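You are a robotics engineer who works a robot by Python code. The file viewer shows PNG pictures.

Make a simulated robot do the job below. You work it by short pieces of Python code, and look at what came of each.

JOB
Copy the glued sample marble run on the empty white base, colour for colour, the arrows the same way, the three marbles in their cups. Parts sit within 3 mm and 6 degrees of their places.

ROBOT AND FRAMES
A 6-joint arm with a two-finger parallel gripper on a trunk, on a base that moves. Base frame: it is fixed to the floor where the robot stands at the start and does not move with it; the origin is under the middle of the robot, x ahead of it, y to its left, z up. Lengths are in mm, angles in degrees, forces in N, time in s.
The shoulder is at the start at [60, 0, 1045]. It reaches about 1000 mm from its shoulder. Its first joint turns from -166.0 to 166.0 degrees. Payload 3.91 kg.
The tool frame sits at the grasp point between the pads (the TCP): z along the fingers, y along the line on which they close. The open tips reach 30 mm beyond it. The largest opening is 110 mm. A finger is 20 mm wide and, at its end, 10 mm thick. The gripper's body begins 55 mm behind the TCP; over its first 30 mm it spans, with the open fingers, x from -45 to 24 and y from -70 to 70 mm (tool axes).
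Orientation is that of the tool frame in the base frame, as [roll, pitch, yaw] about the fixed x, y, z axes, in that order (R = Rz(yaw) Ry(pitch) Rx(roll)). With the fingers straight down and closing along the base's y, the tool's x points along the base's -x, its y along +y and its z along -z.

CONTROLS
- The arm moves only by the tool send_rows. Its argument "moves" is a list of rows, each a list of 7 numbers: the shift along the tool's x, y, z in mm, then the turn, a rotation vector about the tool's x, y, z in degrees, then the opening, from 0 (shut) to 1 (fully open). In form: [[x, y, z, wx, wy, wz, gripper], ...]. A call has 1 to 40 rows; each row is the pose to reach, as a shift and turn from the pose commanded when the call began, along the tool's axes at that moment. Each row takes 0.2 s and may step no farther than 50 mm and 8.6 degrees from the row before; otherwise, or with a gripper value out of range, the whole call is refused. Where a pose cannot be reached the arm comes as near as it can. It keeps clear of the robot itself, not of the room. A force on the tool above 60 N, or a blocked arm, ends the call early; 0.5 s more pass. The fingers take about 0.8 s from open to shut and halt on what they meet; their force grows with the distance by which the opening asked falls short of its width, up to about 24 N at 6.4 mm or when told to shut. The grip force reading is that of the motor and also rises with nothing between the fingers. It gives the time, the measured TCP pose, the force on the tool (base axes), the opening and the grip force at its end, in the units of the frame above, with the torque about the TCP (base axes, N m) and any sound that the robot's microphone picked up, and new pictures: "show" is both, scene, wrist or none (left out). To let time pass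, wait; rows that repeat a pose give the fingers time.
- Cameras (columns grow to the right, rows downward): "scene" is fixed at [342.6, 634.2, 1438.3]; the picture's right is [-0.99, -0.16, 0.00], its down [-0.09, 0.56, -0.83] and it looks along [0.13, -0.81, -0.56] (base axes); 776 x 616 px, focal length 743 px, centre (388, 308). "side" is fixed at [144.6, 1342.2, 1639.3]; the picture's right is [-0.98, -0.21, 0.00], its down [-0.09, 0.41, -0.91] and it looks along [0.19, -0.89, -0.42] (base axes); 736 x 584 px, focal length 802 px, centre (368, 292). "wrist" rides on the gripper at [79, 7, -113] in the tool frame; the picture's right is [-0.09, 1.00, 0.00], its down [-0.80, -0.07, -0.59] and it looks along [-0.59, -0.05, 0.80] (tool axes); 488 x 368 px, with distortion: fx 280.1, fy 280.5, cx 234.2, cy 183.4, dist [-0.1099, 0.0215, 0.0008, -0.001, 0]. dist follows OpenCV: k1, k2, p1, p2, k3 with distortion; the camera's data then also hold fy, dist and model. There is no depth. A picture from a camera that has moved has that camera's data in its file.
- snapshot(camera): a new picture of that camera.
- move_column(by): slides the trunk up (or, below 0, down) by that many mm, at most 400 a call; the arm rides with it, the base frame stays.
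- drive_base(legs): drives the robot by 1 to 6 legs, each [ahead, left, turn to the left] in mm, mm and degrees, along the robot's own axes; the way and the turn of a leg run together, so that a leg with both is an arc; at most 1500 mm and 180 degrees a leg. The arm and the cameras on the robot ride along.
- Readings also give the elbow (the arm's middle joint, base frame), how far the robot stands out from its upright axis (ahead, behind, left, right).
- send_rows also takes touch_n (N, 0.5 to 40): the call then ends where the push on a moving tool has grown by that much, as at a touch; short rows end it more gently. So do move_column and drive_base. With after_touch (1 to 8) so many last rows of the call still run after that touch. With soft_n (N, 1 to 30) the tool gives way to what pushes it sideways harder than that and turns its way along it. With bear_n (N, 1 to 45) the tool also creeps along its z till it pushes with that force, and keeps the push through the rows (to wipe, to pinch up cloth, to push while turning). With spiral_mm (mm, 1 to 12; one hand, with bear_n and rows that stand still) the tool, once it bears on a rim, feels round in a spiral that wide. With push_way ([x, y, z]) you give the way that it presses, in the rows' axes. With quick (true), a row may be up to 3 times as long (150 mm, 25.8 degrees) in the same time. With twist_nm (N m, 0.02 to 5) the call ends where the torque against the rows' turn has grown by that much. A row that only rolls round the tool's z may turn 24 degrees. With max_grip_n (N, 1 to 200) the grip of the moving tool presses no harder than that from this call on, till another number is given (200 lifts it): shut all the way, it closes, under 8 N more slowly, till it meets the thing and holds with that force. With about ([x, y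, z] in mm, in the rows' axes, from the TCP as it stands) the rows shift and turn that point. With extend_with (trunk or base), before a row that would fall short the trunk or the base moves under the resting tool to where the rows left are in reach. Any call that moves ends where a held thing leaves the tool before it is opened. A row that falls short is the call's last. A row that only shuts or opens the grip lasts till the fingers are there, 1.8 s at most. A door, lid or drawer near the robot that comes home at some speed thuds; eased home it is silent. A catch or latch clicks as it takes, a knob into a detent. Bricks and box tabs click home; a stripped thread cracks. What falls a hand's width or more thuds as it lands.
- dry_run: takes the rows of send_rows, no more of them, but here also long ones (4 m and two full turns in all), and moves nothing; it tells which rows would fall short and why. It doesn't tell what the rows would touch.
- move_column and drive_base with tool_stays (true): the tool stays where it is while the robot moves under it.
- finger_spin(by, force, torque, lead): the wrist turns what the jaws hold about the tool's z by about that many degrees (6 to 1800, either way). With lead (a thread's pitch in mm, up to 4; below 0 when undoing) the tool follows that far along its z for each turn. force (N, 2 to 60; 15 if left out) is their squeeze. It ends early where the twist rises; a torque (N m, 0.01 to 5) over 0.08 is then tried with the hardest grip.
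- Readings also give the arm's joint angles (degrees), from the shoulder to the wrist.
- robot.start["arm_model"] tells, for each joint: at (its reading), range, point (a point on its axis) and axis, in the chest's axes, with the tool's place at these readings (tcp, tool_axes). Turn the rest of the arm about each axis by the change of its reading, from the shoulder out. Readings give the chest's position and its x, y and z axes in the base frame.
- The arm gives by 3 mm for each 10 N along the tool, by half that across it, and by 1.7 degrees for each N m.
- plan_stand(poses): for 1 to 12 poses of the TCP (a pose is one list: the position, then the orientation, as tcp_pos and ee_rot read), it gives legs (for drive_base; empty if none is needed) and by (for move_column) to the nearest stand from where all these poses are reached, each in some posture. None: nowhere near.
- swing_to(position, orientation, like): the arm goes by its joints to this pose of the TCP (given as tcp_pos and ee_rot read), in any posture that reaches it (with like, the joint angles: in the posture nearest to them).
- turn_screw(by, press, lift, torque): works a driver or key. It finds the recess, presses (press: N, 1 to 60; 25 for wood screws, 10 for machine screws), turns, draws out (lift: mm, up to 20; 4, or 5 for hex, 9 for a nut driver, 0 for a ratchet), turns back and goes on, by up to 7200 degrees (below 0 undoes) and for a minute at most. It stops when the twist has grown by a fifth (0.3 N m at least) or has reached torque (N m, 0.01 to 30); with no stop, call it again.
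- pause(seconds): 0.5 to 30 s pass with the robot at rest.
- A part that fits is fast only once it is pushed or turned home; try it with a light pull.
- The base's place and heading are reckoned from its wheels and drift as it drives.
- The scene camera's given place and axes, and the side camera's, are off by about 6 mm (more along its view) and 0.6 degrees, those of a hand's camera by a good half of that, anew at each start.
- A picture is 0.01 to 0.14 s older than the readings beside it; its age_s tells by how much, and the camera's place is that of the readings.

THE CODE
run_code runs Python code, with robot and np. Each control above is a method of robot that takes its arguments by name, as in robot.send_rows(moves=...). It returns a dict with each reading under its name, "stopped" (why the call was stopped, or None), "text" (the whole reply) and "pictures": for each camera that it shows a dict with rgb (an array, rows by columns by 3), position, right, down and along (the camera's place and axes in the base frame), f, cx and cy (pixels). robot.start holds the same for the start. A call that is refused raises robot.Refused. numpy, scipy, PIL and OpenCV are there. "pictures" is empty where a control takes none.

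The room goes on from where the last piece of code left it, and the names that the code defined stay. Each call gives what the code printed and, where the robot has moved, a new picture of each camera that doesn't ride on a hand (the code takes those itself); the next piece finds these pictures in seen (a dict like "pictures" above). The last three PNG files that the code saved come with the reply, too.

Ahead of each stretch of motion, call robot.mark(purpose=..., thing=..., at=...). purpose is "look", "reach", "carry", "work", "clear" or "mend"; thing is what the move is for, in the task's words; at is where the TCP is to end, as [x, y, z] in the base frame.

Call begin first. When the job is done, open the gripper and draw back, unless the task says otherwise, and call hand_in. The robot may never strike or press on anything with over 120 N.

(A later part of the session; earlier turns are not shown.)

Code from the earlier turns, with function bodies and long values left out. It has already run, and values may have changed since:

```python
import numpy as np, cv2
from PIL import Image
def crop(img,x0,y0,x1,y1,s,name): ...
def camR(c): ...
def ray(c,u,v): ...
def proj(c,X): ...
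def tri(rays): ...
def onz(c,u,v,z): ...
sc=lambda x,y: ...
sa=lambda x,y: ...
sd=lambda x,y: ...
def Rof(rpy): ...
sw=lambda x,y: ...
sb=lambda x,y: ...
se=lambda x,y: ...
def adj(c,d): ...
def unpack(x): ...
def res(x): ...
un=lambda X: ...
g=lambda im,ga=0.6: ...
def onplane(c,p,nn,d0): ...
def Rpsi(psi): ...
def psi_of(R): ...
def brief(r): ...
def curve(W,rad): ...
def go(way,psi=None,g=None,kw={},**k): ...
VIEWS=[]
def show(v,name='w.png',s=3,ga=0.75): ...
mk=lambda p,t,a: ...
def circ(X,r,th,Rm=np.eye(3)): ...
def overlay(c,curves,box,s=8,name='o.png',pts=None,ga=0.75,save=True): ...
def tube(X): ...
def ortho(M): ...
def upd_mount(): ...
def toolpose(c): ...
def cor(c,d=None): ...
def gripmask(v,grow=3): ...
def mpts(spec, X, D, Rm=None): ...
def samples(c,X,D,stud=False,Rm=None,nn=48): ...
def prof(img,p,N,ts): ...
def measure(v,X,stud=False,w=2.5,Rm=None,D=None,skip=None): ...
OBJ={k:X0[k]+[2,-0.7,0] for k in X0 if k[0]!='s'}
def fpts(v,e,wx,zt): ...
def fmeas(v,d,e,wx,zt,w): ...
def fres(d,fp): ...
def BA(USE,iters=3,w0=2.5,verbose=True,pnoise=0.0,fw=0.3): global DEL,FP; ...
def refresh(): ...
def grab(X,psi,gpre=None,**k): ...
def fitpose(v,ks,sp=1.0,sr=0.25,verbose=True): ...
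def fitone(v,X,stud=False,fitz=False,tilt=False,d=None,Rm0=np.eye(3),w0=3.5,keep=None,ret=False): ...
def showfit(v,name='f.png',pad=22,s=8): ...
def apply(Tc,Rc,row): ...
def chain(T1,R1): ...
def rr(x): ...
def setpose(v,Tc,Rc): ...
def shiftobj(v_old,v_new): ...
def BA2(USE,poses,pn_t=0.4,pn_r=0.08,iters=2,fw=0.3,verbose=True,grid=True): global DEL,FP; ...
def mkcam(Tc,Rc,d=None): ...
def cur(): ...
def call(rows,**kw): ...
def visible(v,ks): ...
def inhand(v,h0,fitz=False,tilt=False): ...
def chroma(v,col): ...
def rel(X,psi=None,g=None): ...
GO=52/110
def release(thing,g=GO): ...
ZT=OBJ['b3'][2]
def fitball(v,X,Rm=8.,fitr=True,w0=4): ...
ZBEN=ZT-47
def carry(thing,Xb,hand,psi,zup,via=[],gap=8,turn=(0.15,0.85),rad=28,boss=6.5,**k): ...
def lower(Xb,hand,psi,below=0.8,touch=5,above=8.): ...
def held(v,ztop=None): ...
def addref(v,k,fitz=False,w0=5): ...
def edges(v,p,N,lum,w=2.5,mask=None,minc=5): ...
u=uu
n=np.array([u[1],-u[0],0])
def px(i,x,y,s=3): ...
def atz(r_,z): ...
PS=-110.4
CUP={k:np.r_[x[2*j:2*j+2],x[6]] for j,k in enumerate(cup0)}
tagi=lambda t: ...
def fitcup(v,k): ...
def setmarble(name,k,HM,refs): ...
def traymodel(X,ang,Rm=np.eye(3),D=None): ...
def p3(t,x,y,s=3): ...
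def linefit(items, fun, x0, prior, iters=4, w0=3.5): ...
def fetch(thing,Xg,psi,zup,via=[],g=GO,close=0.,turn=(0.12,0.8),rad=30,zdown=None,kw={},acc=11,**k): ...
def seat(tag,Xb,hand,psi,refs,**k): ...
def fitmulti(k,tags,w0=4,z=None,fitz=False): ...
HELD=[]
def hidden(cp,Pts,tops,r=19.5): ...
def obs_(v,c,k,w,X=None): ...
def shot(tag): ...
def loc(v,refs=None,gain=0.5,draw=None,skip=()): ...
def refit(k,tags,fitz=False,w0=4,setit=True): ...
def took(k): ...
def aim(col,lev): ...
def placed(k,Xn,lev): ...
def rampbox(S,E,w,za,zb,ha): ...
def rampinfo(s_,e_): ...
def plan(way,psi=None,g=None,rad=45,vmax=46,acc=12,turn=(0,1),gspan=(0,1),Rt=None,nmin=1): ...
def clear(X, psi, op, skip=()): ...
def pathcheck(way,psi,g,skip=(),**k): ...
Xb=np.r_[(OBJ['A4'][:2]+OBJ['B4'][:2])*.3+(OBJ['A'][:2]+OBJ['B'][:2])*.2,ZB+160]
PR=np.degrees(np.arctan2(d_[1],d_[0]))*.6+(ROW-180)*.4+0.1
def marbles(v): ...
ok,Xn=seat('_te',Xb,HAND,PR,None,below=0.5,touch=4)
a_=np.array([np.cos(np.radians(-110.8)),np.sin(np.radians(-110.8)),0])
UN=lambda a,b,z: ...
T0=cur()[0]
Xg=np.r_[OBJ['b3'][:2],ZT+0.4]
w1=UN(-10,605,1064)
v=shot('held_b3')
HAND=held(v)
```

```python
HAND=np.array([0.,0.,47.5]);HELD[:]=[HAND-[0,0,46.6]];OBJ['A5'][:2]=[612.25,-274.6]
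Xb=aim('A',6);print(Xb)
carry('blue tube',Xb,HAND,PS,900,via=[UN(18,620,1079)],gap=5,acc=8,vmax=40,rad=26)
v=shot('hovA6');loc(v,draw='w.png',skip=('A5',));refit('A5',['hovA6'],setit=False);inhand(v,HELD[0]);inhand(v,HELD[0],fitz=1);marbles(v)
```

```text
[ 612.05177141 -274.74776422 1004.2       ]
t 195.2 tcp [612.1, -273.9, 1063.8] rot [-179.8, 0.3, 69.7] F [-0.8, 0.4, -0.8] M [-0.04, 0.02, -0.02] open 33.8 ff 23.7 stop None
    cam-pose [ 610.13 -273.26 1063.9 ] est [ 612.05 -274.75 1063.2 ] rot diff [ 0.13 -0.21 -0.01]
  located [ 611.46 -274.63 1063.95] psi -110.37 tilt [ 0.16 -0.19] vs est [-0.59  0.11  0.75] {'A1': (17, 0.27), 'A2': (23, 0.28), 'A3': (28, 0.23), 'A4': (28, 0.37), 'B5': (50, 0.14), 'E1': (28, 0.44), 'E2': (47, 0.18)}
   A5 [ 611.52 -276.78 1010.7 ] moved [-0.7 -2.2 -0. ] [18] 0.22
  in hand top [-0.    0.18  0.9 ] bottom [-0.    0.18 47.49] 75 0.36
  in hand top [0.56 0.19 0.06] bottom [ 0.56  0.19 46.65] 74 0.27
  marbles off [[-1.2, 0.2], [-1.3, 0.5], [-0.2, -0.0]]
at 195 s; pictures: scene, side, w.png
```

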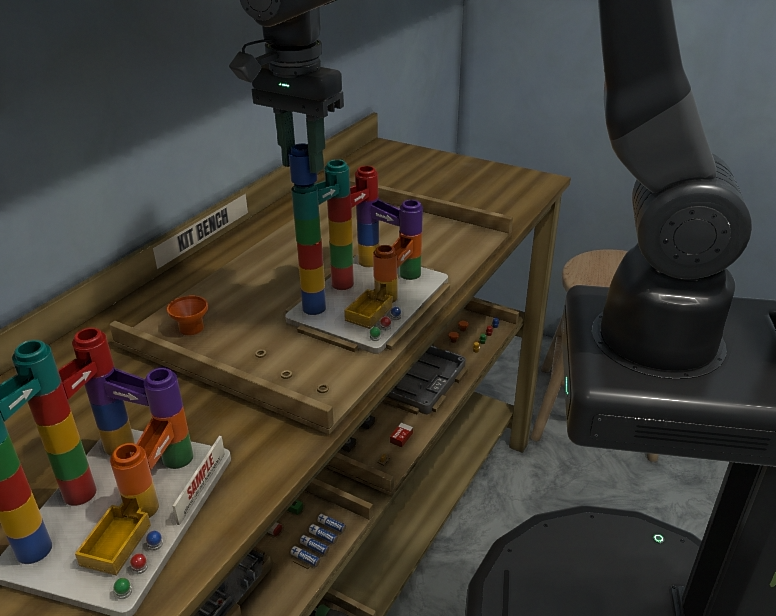

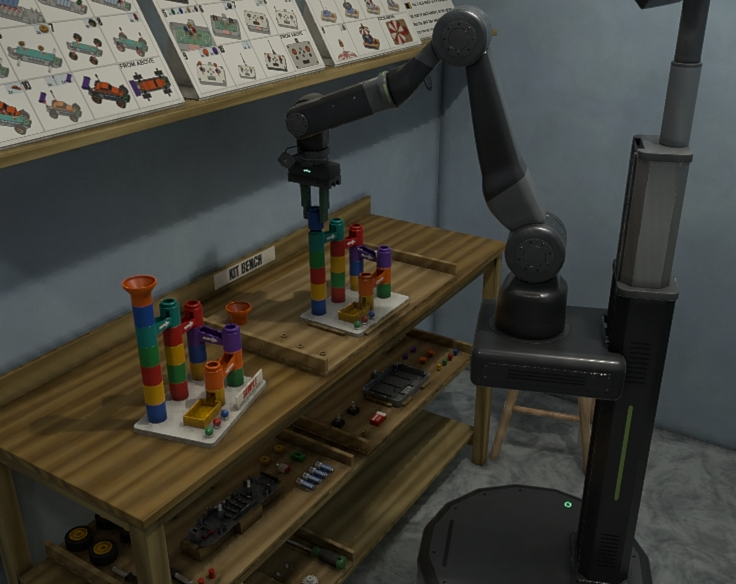

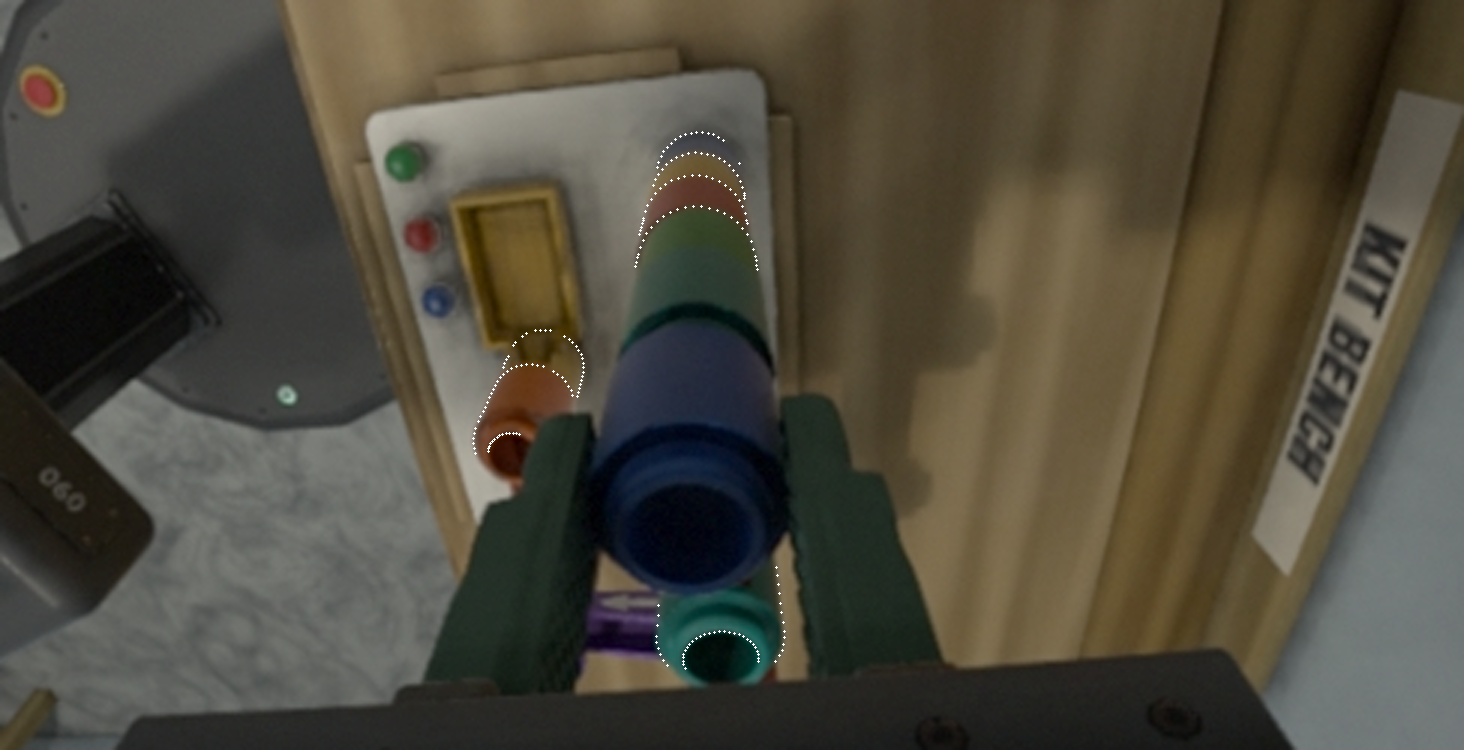

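```python
import inspect
print(cur(), Xb)
```

```text
(array([ 611.75634187, -274.69069297, 1063.57379683]), array([[ 3.48405388e-01,  9.37343292e-01, -1.11332037e-03],
       [ 9.37343406e-01, -3.48406221e-01, -6.66320726e-04],
       [-1.01245900e-03, -8.11413773e-04, -9.99999158e-01]])) [ 612.05177141 -274.74776422 1004.2       ]
at 195 s; pictures: none, as the robot has not moved
```

```python
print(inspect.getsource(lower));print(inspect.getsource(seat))
HAND=np.array([0.3,0.15,47.1])
ok,Xn=seat('A6',Xb,HAND,PS,None,below=0.5,touch=4)
print(ok,Xn)
show(VIEWS['A6']) if 'A6' in VIEWS else print(list(VIEWS)[-3:])
```

```text
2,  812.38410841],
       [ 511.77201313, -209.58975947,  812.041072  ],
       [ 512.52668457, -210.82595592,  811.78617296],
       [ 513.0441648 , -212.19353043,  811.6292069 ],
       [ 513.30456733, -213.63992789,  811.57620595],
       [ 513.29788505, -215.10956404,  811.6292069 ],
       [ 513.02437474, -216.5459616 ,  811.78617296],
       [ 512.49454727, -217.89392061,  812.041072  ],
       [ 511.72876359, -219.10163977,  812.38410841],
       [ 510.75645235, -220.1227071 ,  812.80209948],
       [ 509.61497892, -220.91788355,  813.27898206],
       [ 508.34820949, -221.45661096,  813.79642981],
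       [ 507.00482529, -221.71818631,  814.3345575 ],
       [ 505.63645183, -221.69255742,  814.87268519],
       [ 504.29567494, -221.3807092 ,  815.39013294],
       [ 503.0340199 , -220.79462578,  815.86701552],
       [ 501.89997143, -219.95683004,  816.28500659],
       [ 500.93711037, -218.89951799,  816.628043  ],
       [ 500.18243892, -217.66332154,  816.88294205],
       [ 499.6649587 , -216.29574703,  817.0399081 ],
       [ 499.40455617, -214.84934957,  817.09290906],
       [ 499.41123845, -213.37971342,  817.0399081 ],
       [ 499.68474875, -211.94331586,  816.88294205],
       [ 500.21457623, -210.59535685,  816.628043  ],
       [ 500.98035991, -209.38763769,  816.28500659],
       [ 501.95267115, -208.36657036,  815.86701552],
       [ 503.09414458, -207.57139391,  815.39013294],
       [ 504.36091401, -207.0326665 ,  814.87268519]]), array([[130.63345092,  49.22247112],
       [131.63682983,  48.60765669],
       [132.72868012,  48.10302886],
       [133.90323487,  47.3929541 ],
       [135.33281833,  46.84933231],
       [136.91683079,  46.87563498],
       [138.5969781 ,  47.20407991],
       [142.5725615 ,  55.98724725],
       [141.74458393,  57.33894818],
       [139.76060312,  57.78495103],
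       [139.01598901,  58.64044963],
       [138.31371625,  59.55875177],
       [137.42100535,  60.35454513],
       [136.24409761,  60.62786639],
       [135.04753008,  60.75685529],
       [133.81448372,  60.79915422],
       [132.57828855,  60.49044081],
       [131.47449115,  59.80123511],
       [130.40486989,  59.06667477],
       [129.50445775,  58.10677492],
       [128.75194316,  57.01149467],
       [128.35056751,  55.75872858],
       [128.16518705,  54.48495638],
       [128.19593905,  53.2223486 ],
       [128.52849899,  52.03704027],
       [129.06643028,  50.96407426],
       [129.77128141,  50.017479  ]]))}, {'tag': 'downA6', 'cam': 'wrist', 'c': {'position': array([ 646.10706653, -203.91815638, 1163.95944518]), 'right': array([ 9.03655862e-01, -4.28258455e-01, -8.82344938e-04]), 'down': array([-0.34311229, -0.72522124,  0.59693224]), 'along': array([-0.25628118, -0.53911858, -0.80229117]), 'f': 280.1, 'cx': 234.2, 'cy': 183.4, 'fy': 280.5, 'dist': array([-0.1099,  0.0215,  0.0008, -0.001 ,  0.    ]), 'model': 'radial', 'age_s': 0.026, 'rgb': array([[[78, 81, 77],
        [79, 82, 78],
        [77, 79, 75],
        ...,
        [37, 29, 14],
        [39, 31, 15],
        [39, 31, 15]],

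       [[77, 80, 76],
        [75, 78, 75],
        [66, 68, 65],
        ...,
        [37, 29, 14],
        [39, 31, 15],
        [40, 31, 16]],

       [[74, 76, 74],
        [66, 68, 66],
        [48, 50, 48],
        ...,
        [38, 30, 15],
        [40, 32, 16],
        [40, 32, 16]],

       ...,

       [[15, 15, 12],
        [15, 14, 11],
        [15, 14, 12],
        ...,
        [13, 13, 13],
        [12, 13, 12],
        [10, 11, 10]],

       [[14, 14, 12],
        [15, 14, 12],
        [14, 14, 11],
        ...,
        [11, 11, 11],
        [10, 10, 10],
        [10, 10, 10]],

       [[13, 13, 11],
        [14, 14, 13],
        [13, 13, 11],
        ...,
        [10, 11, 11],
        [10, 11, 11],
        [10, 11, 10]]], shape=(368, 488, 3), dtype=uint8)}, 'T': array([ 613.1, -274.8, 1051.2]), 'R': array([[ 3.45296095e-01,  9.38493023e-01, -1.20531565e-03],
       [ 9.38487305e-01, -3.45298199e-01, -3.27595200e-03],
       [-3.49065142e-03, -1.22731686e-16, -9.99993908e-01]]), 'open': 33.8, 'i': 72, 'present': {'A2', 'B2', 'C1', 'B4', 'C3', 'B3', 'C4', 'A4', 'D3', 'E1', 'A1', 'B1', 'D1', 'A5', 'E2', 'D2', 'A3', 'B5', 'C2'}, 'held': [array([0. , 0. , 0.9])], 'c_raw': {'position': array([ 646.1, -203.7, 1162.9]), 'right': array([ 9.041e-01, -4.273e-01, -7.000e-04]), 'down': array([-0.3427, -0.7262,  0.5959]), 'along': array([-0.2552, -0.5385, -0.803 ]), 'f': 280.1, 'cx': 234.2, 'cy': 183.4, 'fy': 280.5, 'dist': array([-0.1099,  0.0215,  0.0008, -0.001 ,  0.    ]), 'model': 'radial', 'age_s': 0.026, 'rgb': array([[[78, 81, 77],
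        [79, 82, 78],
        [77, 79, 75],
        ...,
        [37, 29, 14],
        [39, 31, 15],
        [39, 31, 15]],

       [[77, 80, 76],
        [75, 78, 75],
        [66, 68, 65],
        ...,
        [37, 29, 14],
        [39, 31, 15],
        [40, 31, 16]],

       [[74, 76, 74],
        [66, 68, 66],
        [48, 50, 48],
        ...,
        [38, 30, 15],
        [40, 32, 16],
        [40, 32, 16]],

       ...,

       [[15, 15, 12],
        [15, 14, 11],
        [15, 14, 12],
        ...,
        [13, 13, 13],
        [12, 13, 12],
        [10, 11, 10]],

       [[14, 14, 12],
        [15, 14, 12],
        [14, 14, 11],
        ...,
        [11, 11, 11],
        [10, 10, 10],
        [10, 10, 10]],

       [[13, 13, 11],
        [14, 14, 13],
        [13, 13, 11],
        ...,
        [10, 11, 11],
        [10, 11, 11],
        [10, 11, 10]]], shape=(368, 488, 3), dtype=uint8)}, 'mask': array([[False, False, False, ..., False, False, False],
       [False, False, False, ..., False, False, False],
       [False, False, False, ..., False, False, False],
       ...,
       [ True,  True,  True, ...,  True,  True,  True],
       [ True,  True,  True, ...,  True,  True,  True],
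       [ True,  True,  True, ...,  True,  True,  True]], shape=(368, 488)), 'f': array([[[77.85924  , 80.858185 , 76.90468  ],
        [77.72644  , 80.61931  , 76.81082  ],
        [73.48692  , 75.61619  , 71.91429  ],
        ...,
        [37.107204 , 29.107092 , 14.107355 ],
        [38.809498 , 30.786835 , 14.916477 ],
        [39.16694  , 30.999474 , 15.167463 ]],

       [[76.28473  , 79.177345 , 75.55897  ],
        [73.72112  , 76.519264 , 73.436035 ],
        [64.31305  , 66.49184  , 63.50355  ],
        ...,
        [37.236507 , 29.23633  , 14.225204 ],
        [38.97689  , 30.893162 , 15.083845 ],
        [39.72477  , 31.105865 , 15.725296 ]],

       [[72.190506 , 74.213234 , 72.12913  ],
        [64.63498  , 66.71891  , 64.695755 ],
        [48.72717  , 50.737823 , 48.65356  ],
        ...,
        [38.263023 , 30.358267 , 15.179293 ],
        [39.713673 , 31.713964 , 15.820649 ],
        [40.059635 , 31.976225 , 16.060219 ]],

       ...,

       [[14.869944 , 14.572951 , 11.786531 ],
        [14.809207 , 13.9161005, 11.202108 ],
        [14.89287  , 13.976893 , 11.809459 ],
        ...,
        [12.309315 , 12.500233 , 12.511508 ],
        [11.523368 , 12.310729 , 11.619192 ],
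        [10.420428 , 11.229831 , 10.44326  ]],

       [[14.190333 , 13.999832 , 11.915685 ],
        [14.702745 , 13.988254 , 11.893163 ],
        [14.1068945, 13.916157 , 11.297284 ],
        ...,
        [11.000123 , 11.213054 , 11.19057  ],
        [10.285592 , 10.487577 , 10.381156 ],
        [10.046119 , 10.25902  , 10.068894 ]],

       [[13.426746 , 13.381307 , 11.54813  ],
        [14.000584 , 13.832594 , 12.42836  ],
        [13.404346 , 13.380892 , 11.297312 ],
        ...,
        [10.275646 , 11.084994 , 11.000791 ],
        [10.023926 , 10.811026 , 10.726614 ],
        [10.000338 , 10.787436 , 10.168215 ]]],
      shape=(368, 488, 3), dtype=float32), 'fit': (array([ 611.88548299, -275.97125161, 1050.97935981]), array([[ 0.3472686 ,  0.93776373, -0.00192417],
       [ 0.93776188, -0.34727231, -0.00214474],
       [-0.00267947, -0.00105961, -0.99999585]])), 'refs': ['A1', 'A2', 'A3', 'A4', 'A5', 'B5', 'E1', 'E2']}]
at 197 s; pictures: scene, side
```

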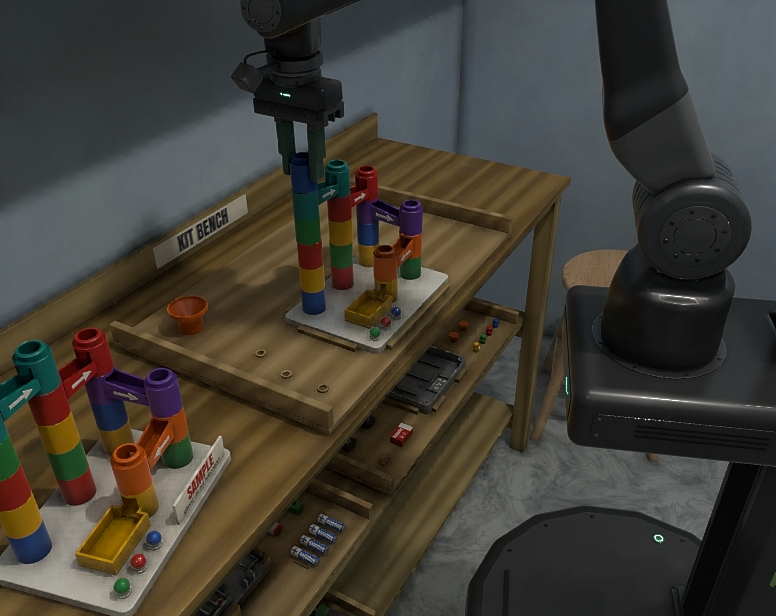

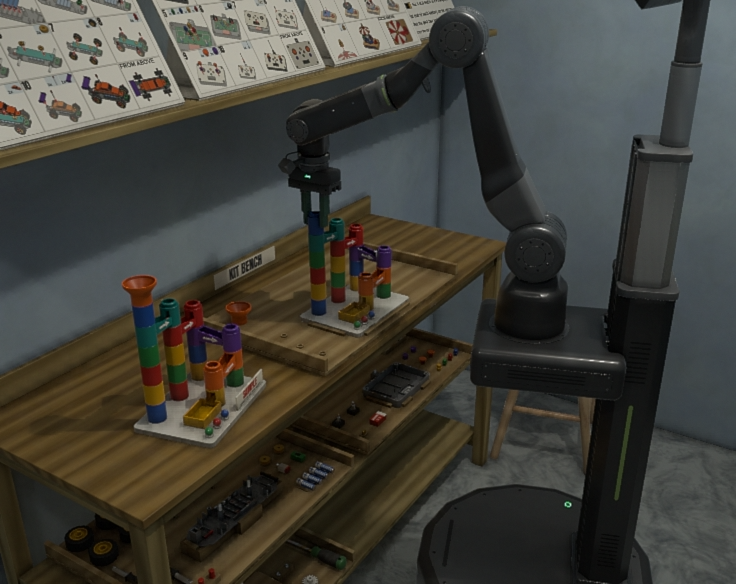

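```python
print(ok,Xn,type(VIEWS))
v=tagi('downA6') if not isinstance(tagi('downA6'),int) else VIEWS[tagi('downA6')]
print(v['T'],v['fit'][0],v['open'])
Image.fromarray(cv2.resize(g(v['c']['rgb']),None,fx=2.5,fy=2.5,interpolation=cv2.INTER_CUBIC)).save('w.png')
crop(seen['scene']['rgb'],250,110,450,360,5,'s.png')
print({k:OBJ[k].round(1) for k in ('A1','A2','A3','A4','A5','B5','fun')})
```

```text
True [ 612.03969968 -275.84303134 1003.87859255] <class 'list'>
[ 613.1 -274.8 1051.2] [ 611.88548299 -275.97125161 1050.97935981] 33.8
{'A1': array([ 612.1, -275.2,  850.7]), 'A2': array([ 611.5, -275.4,  890.7]), 'A3': array([ 611.2, -274.6,  930.7]), 'A4': array([ 611.9, -275. ,  970.7]), 'A5': array([ 612.2, -274.6, 1010.7]), 'B5': array([ 584. , -349.5, 1010.7]), 'fun': array([ 786.7, -213.1,  832. ])}
at 197 s; pictures: w.png, s.png
```

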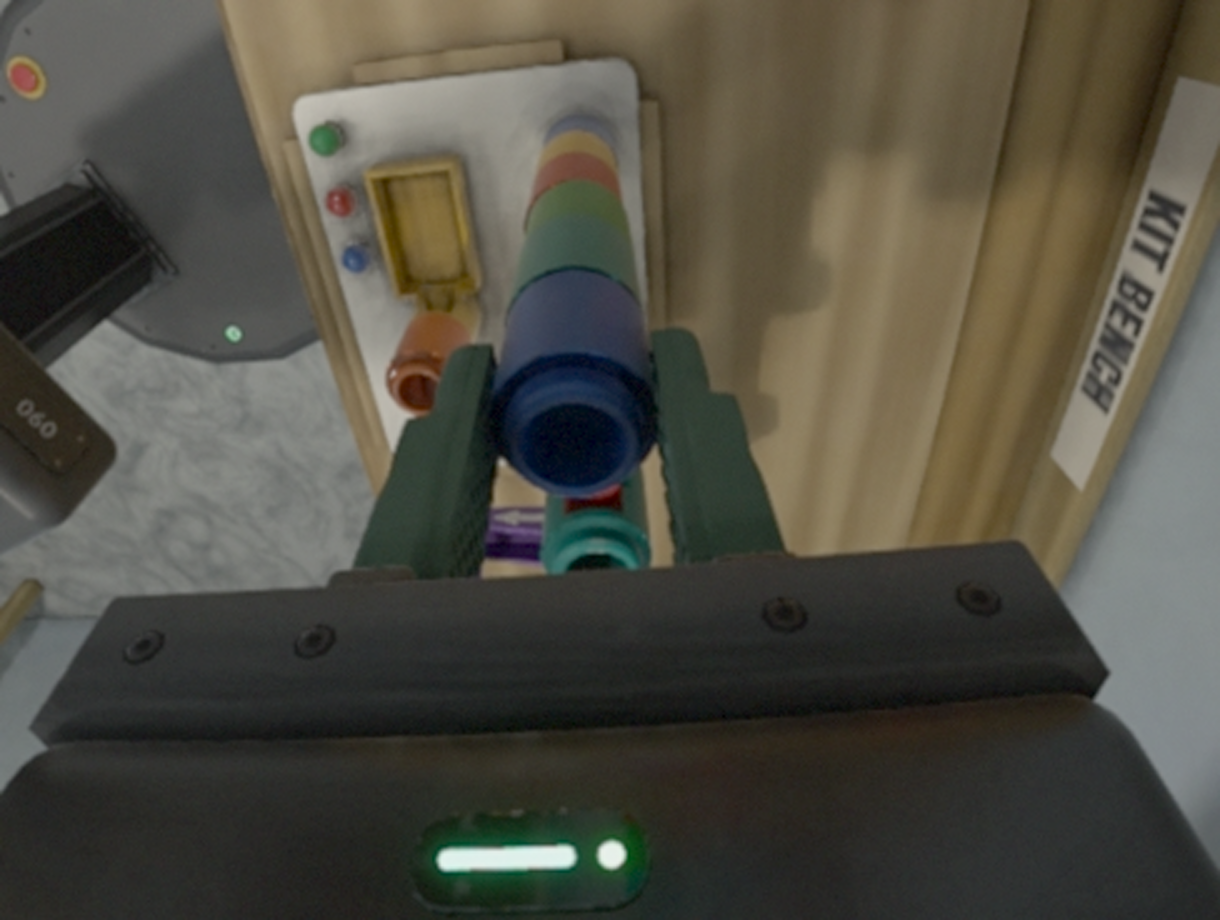

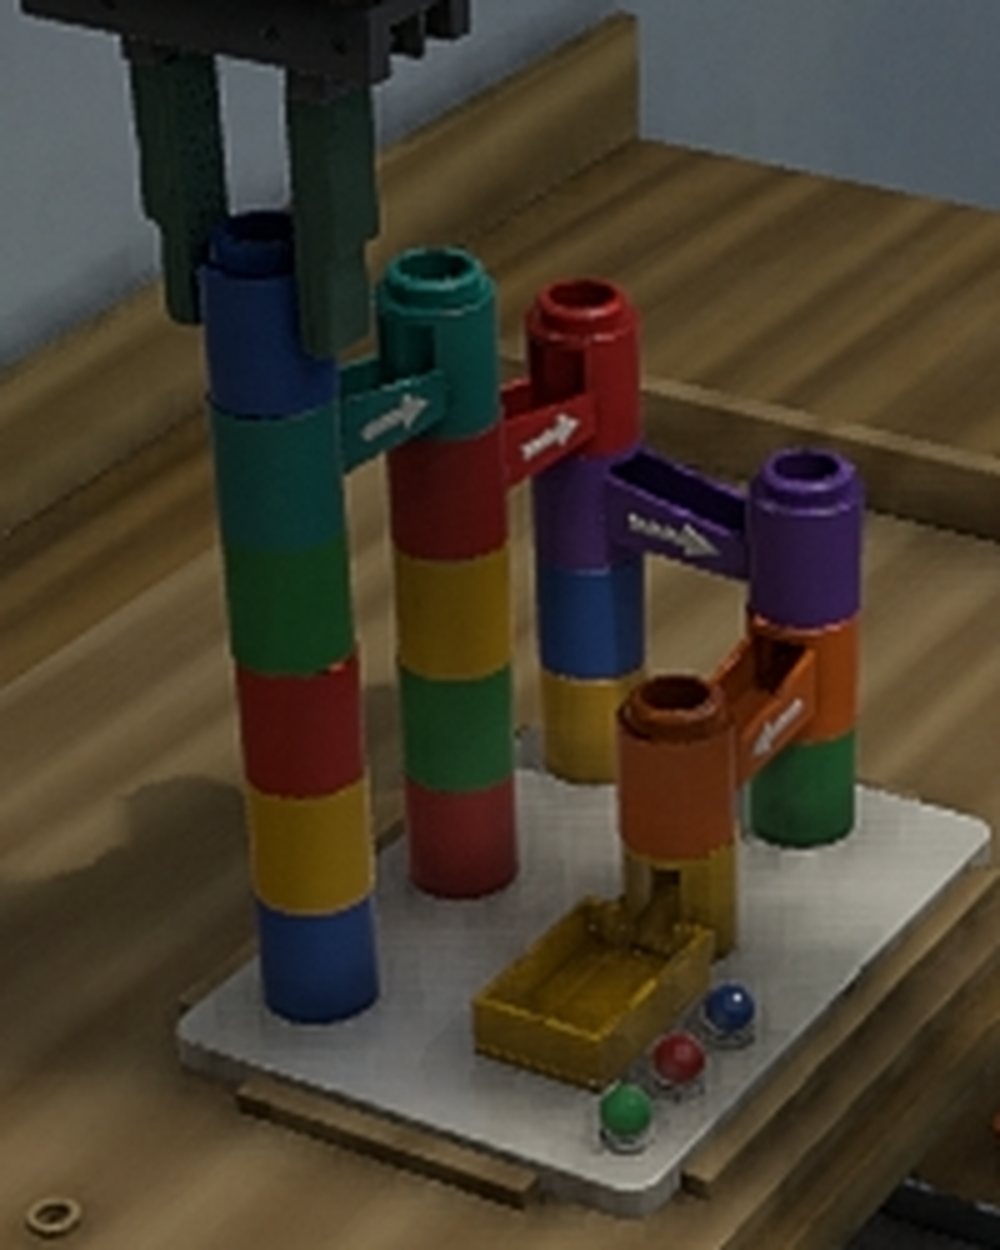

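```python
def V(t):
    a=tagi(t);return VIEWS[a] if isinstance(a,(int,np.integer)) else a
F=OBJ['fun'].copy();th=np.linspace(0,2*np.pi,48,endpoint=False)
tiles=[];cand=[]
for v in VIEWS:
    if v.get('cam')!='wrist': continue
    c=cor(v['c']);d=F-c['position']
    if d@c['along']<50: continue
    if abs(d@c['right'])/(d@c['along'])>1.0 or abs(d@c['down'])/(d@c['along'])>.7: continue
    p=proj(c,F[None])[0]
    if 25<p[0]<465 and 20<p[1]<235: cand.append((v['tag'],p.round(0),round(np.linalg.norm(d)),'fit' in v))
for a in cand: print(a)
```

```text
('at_mR', array([354.,  28.]), 114, True)
('held_mR', array([348.,  28.]), 114, True)
('hovA3', array([348., 217.]), 337, True)
('downA3', array([352., 224.]), 329, True)
('hovB3', array([418., 210.]), 368, True)
('downB3', array([422., 220.]), 361, True)
at 197 s; pictures: none, as the robot has not moved
```

```python
tiles=[]
for t in ('at_mR','hovA3','downA3','hovB3','downB3','hovB2','held_y2'):
    v=tagi(t);c=cor(v['c']);p=proj(c,F[None])[0];h=95 if t=='at_mR' else 45
    x0=int(np.clip(p[0]-h,0,488-2*h));y0=int(np.clip(p[1]-h,0,368-2*h))
    im=overlay(c,[circ(F,29.5,th),circ(np.r_[F[:2],ZBEN],18,th)],(x0,y0,x0+2*h,y0+2*h),6,save=False)
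    tiles.append(cv2.resize(im,(440,440),interpolation=cv2.INTER_AREA));print(t,p.round(1),x0,y0)
tiles.append(np.zeros_like(tiles[0]))
Image.fromarray(np.vstack([np.hstack(tiles[:4]),np.hstack(tiles[4:])])).save('w.png')
crop(seen['scene']['rgb'],150,280,230,350,12,'s.png')
crop(seen['side']['rgb'],110,260,270,340,8,'s2.png')
```

```text
at_mR [353.8  27.6] 258 0
hovA3 [348.3 216.6] 303 171
downA3 [351.9 224.5] 306 179
hovB3 [418.4 210.5] 373 165
downB3 [422.5 219.5] 377 174
hovB2 [437.6 238.1] 392 193
held_y2 [1690.1 -101.3] 398 0
at 197 s; pictures: w.png, s.png, s2.png
```

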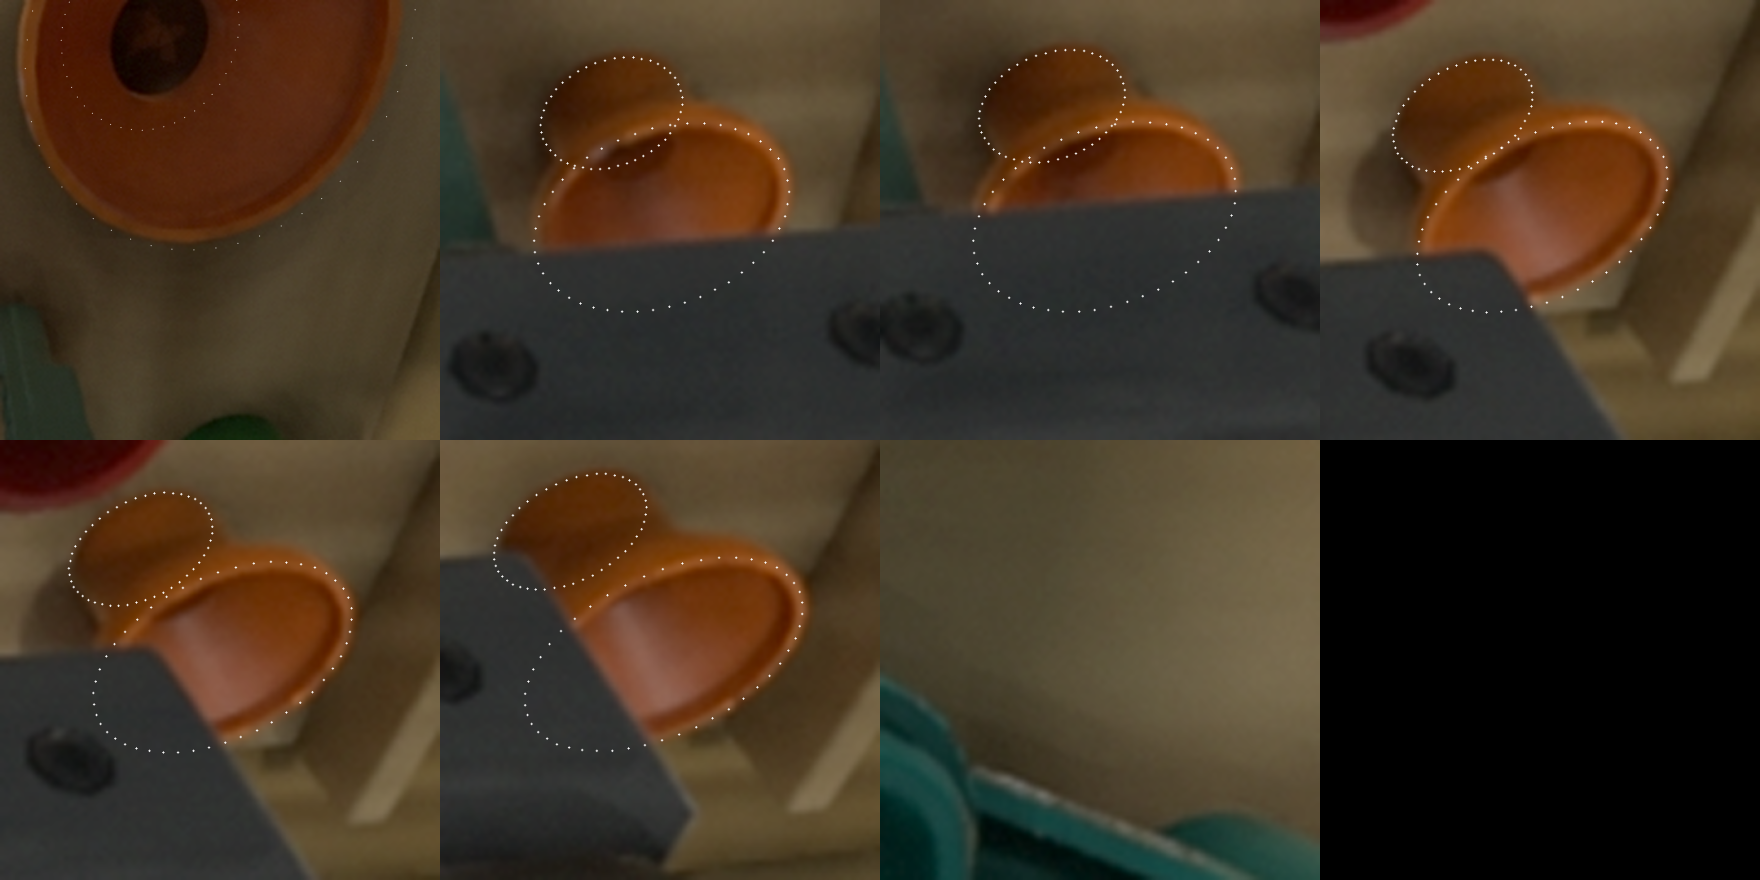

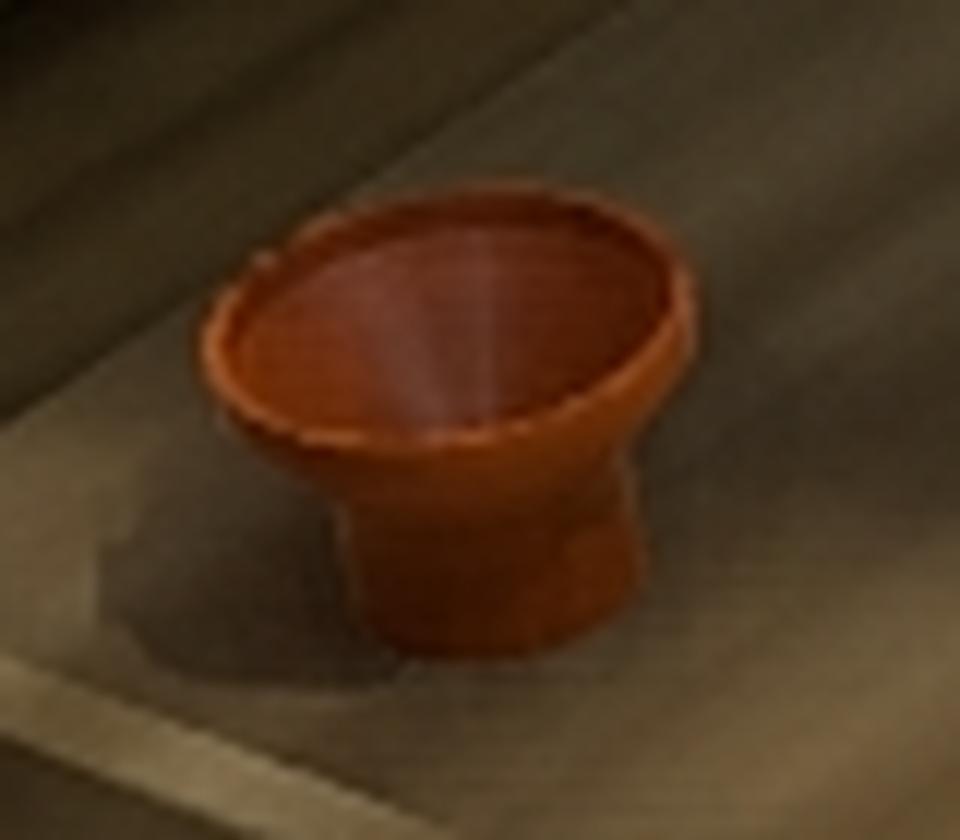

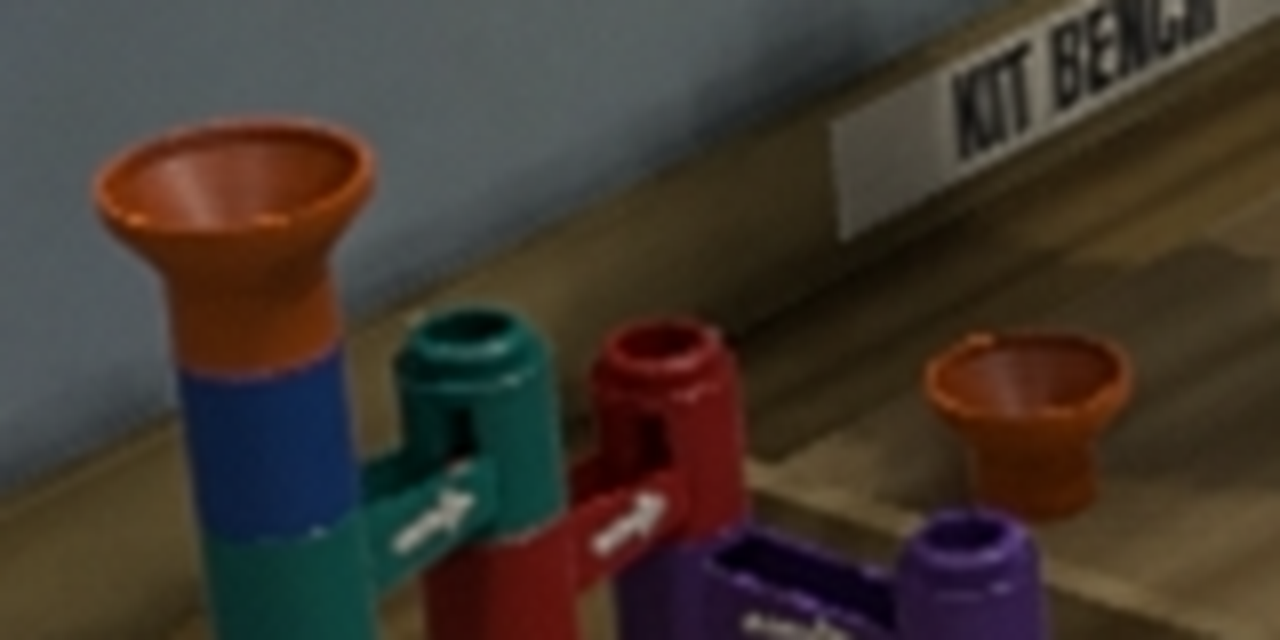

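```python
def arc(X,r,cpos,far,span=85,N=30,Rm=np.eye(3)):
    d=Rm.T@(np.array(X)-cpos);a=np.arctan2(d[1],d[0])+(0 if far else np.pi)
    return circ(X,r,a+np.radians(np.linspace(-span,span,N)),Rm)
def funfit(vs,x0,prior,iters=5,w0=3.5,zb=ZBEN):
    cps=[cor(v['c'])['position'] for v in vs]
    def fun(x):
        L=[]
        for cp in cps:
            top=np.array([x[0],x[1],x[2]])
            L+=[arc(top,x[3],cp,True,80),arc(top,x[4],cp,True,80),arc([x[0],x[1],zb],18,cp,False,60,16)]
        return L
    items=[]
    for i,v in enumerate(vs):
        cp=cps[i];steep=np.hypot(*(cp[:2]-x0[:2]))<0.6*(cp[2]-x0[2])
        items.append((v,[3*i,3*i+1]+([] if steep else [3*i+2])))
    return linefit(items,fun,x0,prior,iters,w0)
vs=[tagi(t) for t in('at_mR','held_mR','hovA3','hovB3','downB3','hovB2')]
x,nq,m=funfit(vs,np.array([786.0,-213.6,831.5,29.5,27]),[3,3,3,2,2],w0=4.5);print(x.round(2),nq,m)
x,nq,m=funfit(vs,x,[3,3,3,2,2],w0=2);print(x.round(2),nq,m)
tiles=[]
for v in vs:
    c,L,q=v['last'];p=proj(c,x[None,:3])[0];h=95 if 'mR' in v['tag'] else 45
    x0=int(np.clip(p[0]-h,0,488-2*h));y0=int(np.clip(p[1]-h,0,368-2*h))
    im=overlay(c,[L],(x0,y0,x0+2*h,y0+2*h),int(560/(2*h))+1,pts=q,save=False,ga=.6)
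    tiles.append(cv2.resize(im,(560,560),interpolation=cv2.INTER_AREA))
Image.fromarray(np.vstack([np.hstack(tiles[:3]),np.hstack(tiles[3:])])).save('w.png')
```

```text
[ 785.21 -211.94  833.65   27.84   27.84] 256 0.23
[ 785.21 -211.94  833.66   27.84   27.84] 256 0.23
at 197 s; pictures: w.png
```

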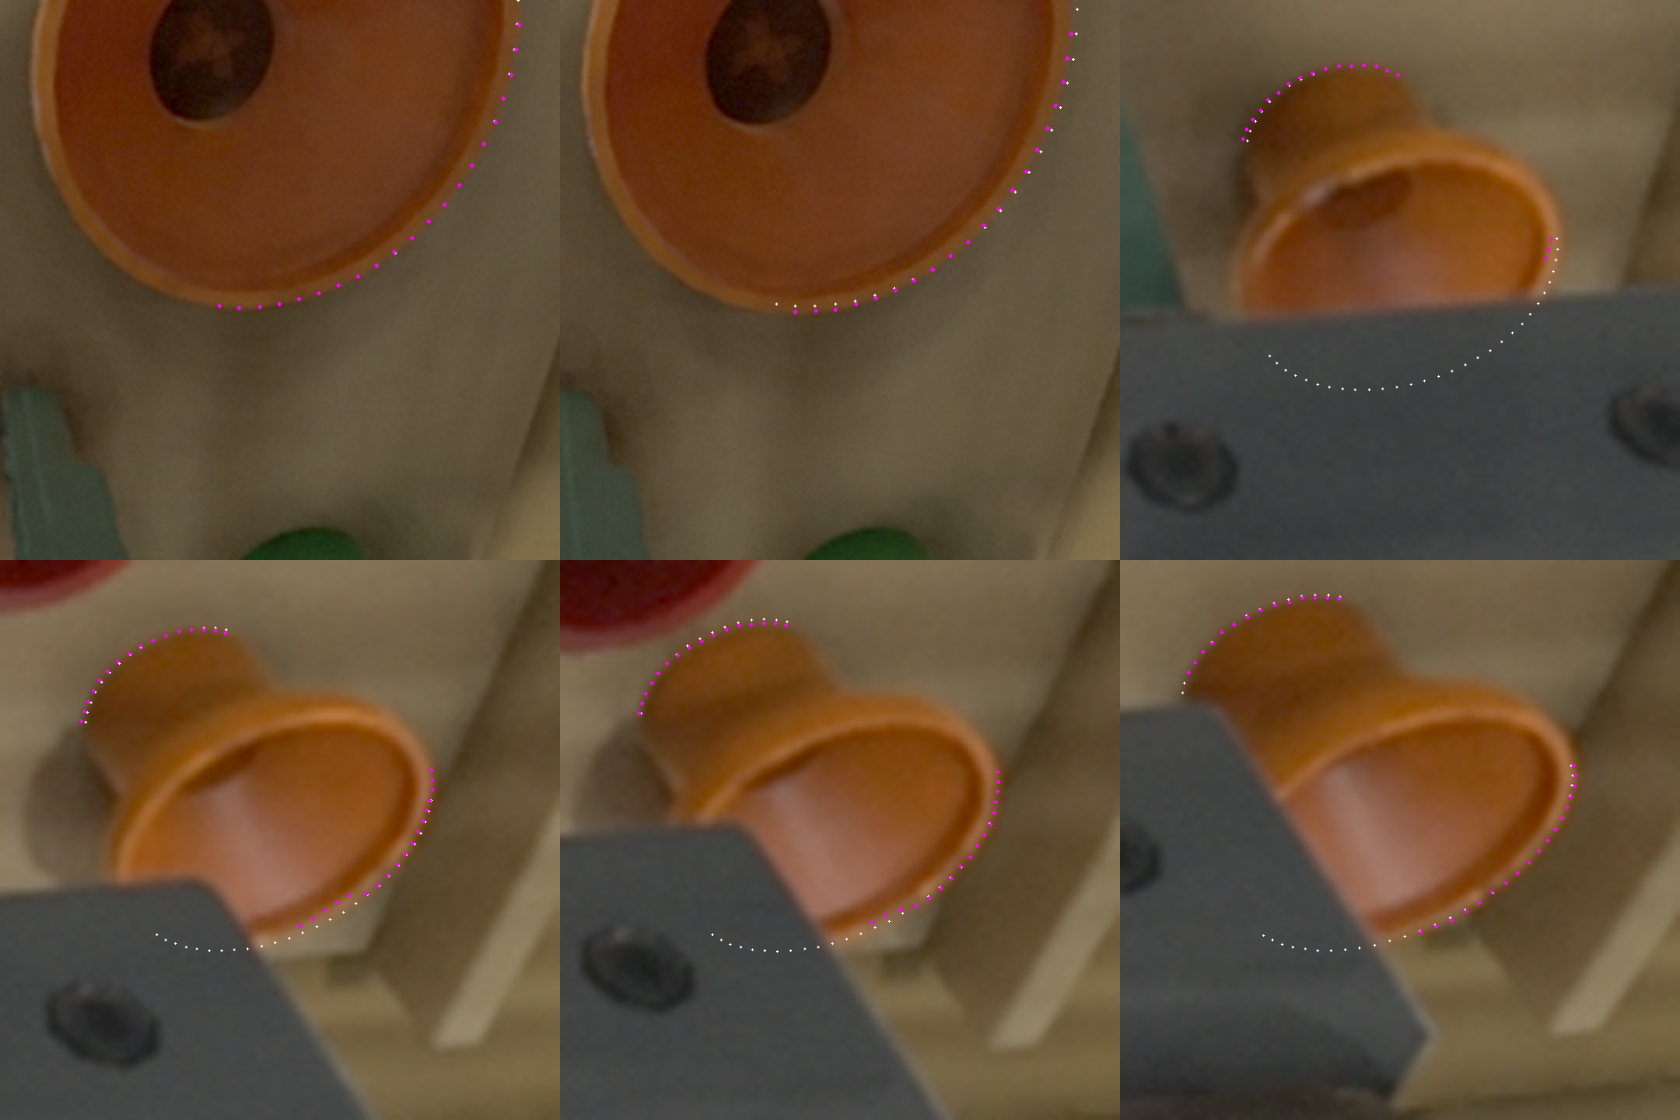

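```python
def funfit(vs,x0,prior,iters=5,w0=3.,zb=ZBEN,band=4.):
    cps=[cor(v['c'])['position'] for v in vs]
    def fun(x):
        L=[]
        for cp in cps:
            top=np.array([x[0],x[1],x[2]]);d=np.hypot(*(cp[:2]-top[:2]))
            L+=[arc(top,x[3],cp,True,100,40),arc(top-[0,0,band if d>x[3]+10 else 0],x[3],cp,False,75,30),arc([x[0],x[1],zb],18,cp,False,60,16)]
        return L
    items=[]
    for i,v in enumerate(vs):
        cp=cps[i];steep=np.hypot(*(cp[:2]-x0[:2]))<0.6*(cp[2]-x0[2])
        items.append((v,[3*i]+([3*i+1] if steep else [3*i+2])))
    return linefit(items,fun,x0,prior,iters,w0)
x,nq,m=funfit(vs,np.array([785.6,-212.5,832.5,29.]),[3,3,3,2],w0=3);print(x.round(2),nq,m)
x,nq,m=funfit(vs,x,[3,3,3,2],w0=2);print(x.round(2),nq,m)
tiles=[]
for v in vs:
    c,L,q=v['last'];p=proj(c,x[None,:3])[0];h=95 if 'mR' in v['tag'] else 45
    x0=int(np.clip(p[0]-h,0,488-2*h));y0=int(np.clip(p[1]-h,0,368-2*h))
    im=overlay(c,[L],(x0,y0,x0+2*h,y0+2*h),int(560/(2*h))+1,pts=q,save=False,ga=.6)
    tiles.append(cv2.resize(im,(560,560),interpolation=cv2.INTER_AREA))
Image.fromarray(np.vstack([np.hstack(tiles[:3]),np.hstack(tiles[3:])])).save('w.png')
print(x[:3]@u,x[:3]@n)
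```

```text
[ 785.32 -211.72  832.78   28.49] 209 0.32
[ 785.32 -211.72  832.78   28.49] 209 0.32
75.76477073610599 809.8226172074026
at 197 s; pictures: w.png
```

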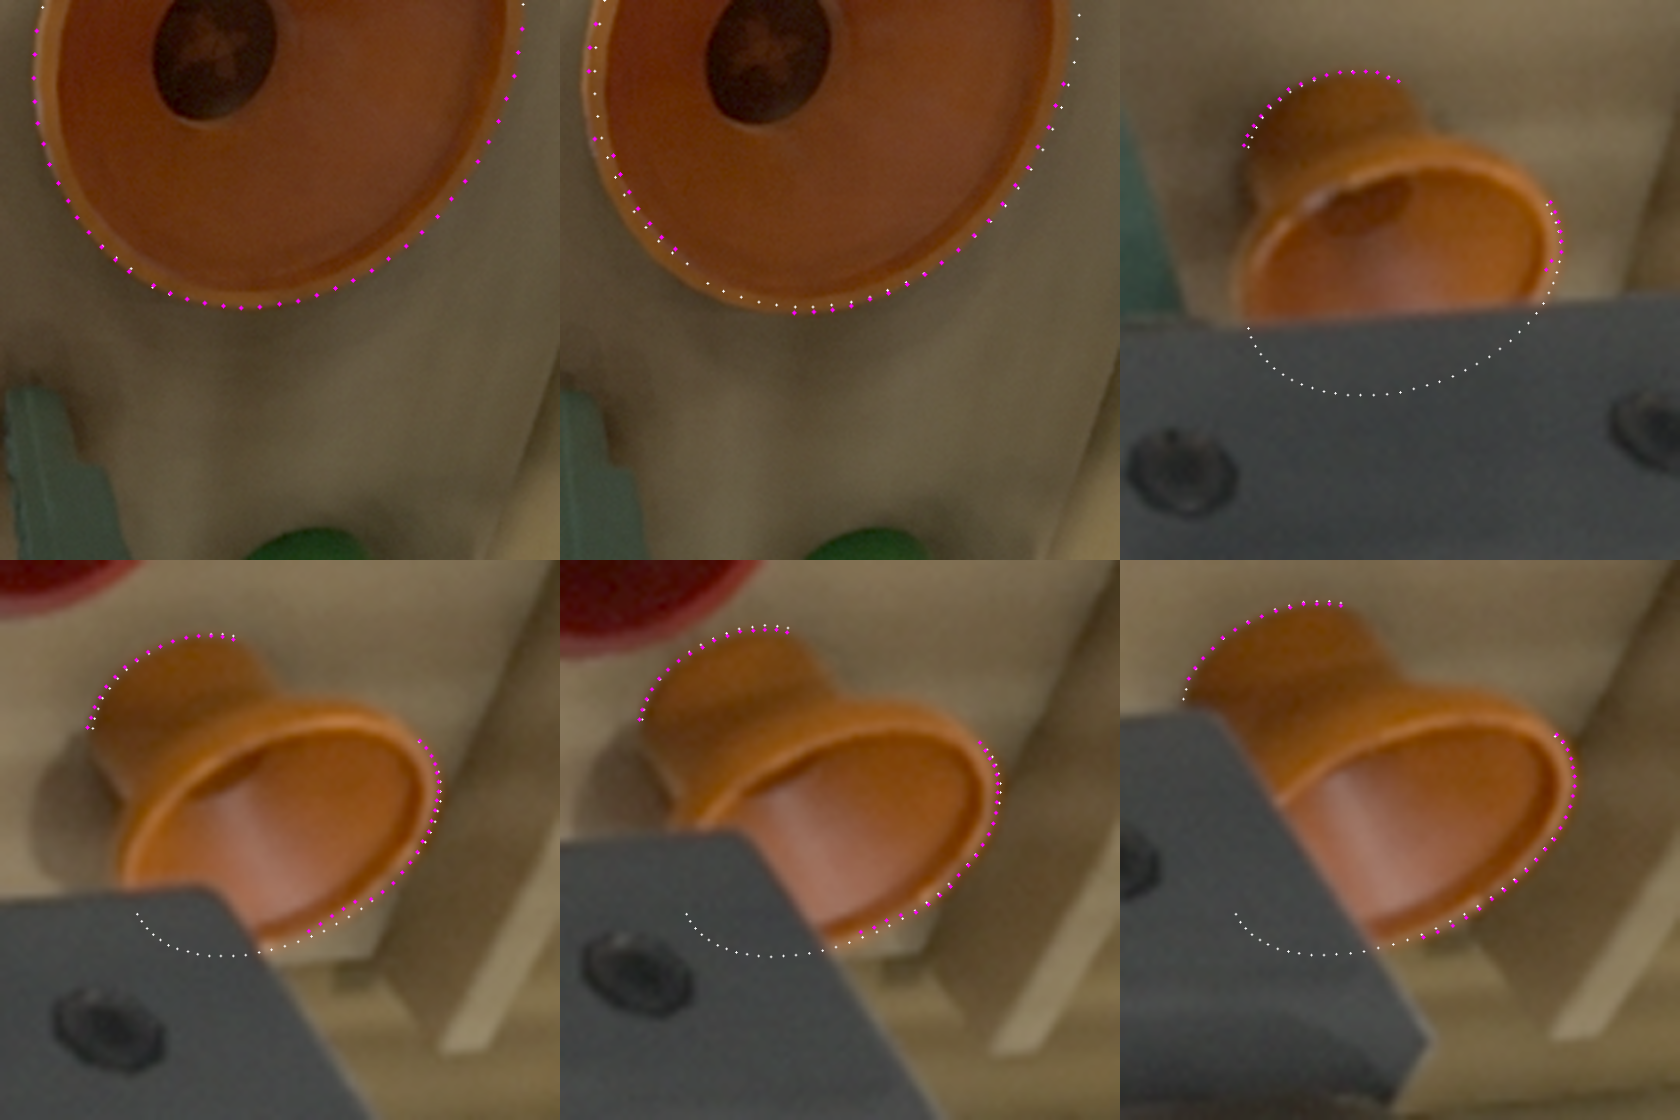

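```python
OBJ['fun']=np.array([785.3,-211.8,832.6]);RF=28.5
GF=76/110
placed('A6',np.r_[(Xn[:2]+OBJ['A5'][:2])/2,0],6);HELD[:]=[]
r=release('blue tube',GF);print(r['stopped'],r['text'][:400])
v=shot('relA6');loc(v,skip=('A6',));refit('A6',['relA6'],True,False)
F=OBJ['fun'];uf,nf=F@u,F@n;Xg=np.r_[F[:2],838.5]
T0=cur()[0];u0,n0=T0@u,T0@n
way=[UN(u0+62,n0,1062),UN(uf-4,n0+35,1000),UN(uf,nf,900),Xg]
pathcheck(way,PS,GF,skip=('fun',),rad=40,vmax=40,acc=9)
rows,pp=plan(way,PS,GF,rad=40,vmax=40,acc=9)
print(robot.dry_run(moves=rows)['text'][:500])
Image.fromarray(cv2.resize(g(v['c']['rgb']),None,fx=2,fy=2,interpolation=cv2.INTER_CUBIC)).save('w.png')
```

```text
t 198.0 tcp [610.0, -274.5, 1052.0] rot [179.9, 0.1, 69.8] F [-0.1, 0.6, -0.3] M [0.01, -0.01, -0.01] open 76.5 ff 0.1 stop None
    mean force: [0.02, 0.13, 0.08]
    cam-pose [ 611.22 -275.26 1051.15] est [ 611.85 -275.47 1050.51] rot diff [-0.05  0.   -0.13]
None t: 198.0
tcp_pos: [610.0, -274.5, 1052.0]
ee_rot: [179.9, 0.1, 69.8]
wrist_force: [-0.1, 0.6, -0.3]
mean force: [0.02, 0.13, 0.08]
moment: [0.01, -0.01, -0.01]
opening: 76.5
finger_force: 0.1
joint angles: [2.7, 30.0, 0.0, 82.8, -0.1, 67.1, 108.0]
elbow: [298.2, -197.5, 1443.2]
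joints allow a turn about the tool's z of: [60.0, -280.0]
trunk travel left (down, up): [-460.0, 80.0]
robot x, y, headin
  located [ 611.05 -275.52 1051.49] psi -110.33 tilt [-0.03 -0.13] vs est [-0.8  -0.05  0.98] {'A1': (18, 0.35), 'A2': (24, 0.38), 'A3': (28, 0.22), 'A4': (27, 0.34), 'A5': (20, 0.56), 'B5': (26, 0.4), 'D1': (9, 0.57), 'D2': (28, 0.87), 'D3': (38, 0.49), 'E1': (29, 0.57), 'E2': (59, 0.46)}
   A6 [ 612.28 -274.64 1051.11] moved [0.1 0.6 0.4] [109] 0.36
[(-41, 669, 1052, (19.5, 'A6')), (-29, 669, 1054, (19.5, 'A6')), (-9, 670, 1056, (20.9, 'A6')), (18, 674, 1051, (30.5, 'A6')), (45, 687, 1031, (41.2, 'A6')), (63, 703, 1005, (38.4, 'A6')), (72, 726, 979, (43.1, 'A6')), (74, 752, 954, (50.0, 'A6')), (74, 778, 930, (53.4, 'A5')), (75, 800, 902, (64.0, 'A5')), (76, 809, 875, (63.1, 'rail')), (76, 810, 855, (58.8, 'rail')), (76, 810, 843, (58.8, 'rail')), (76, 810, 838, (58.8, 'rail'))]
every row is in reach
at 198 s; pictures: scene, side, w.png
```

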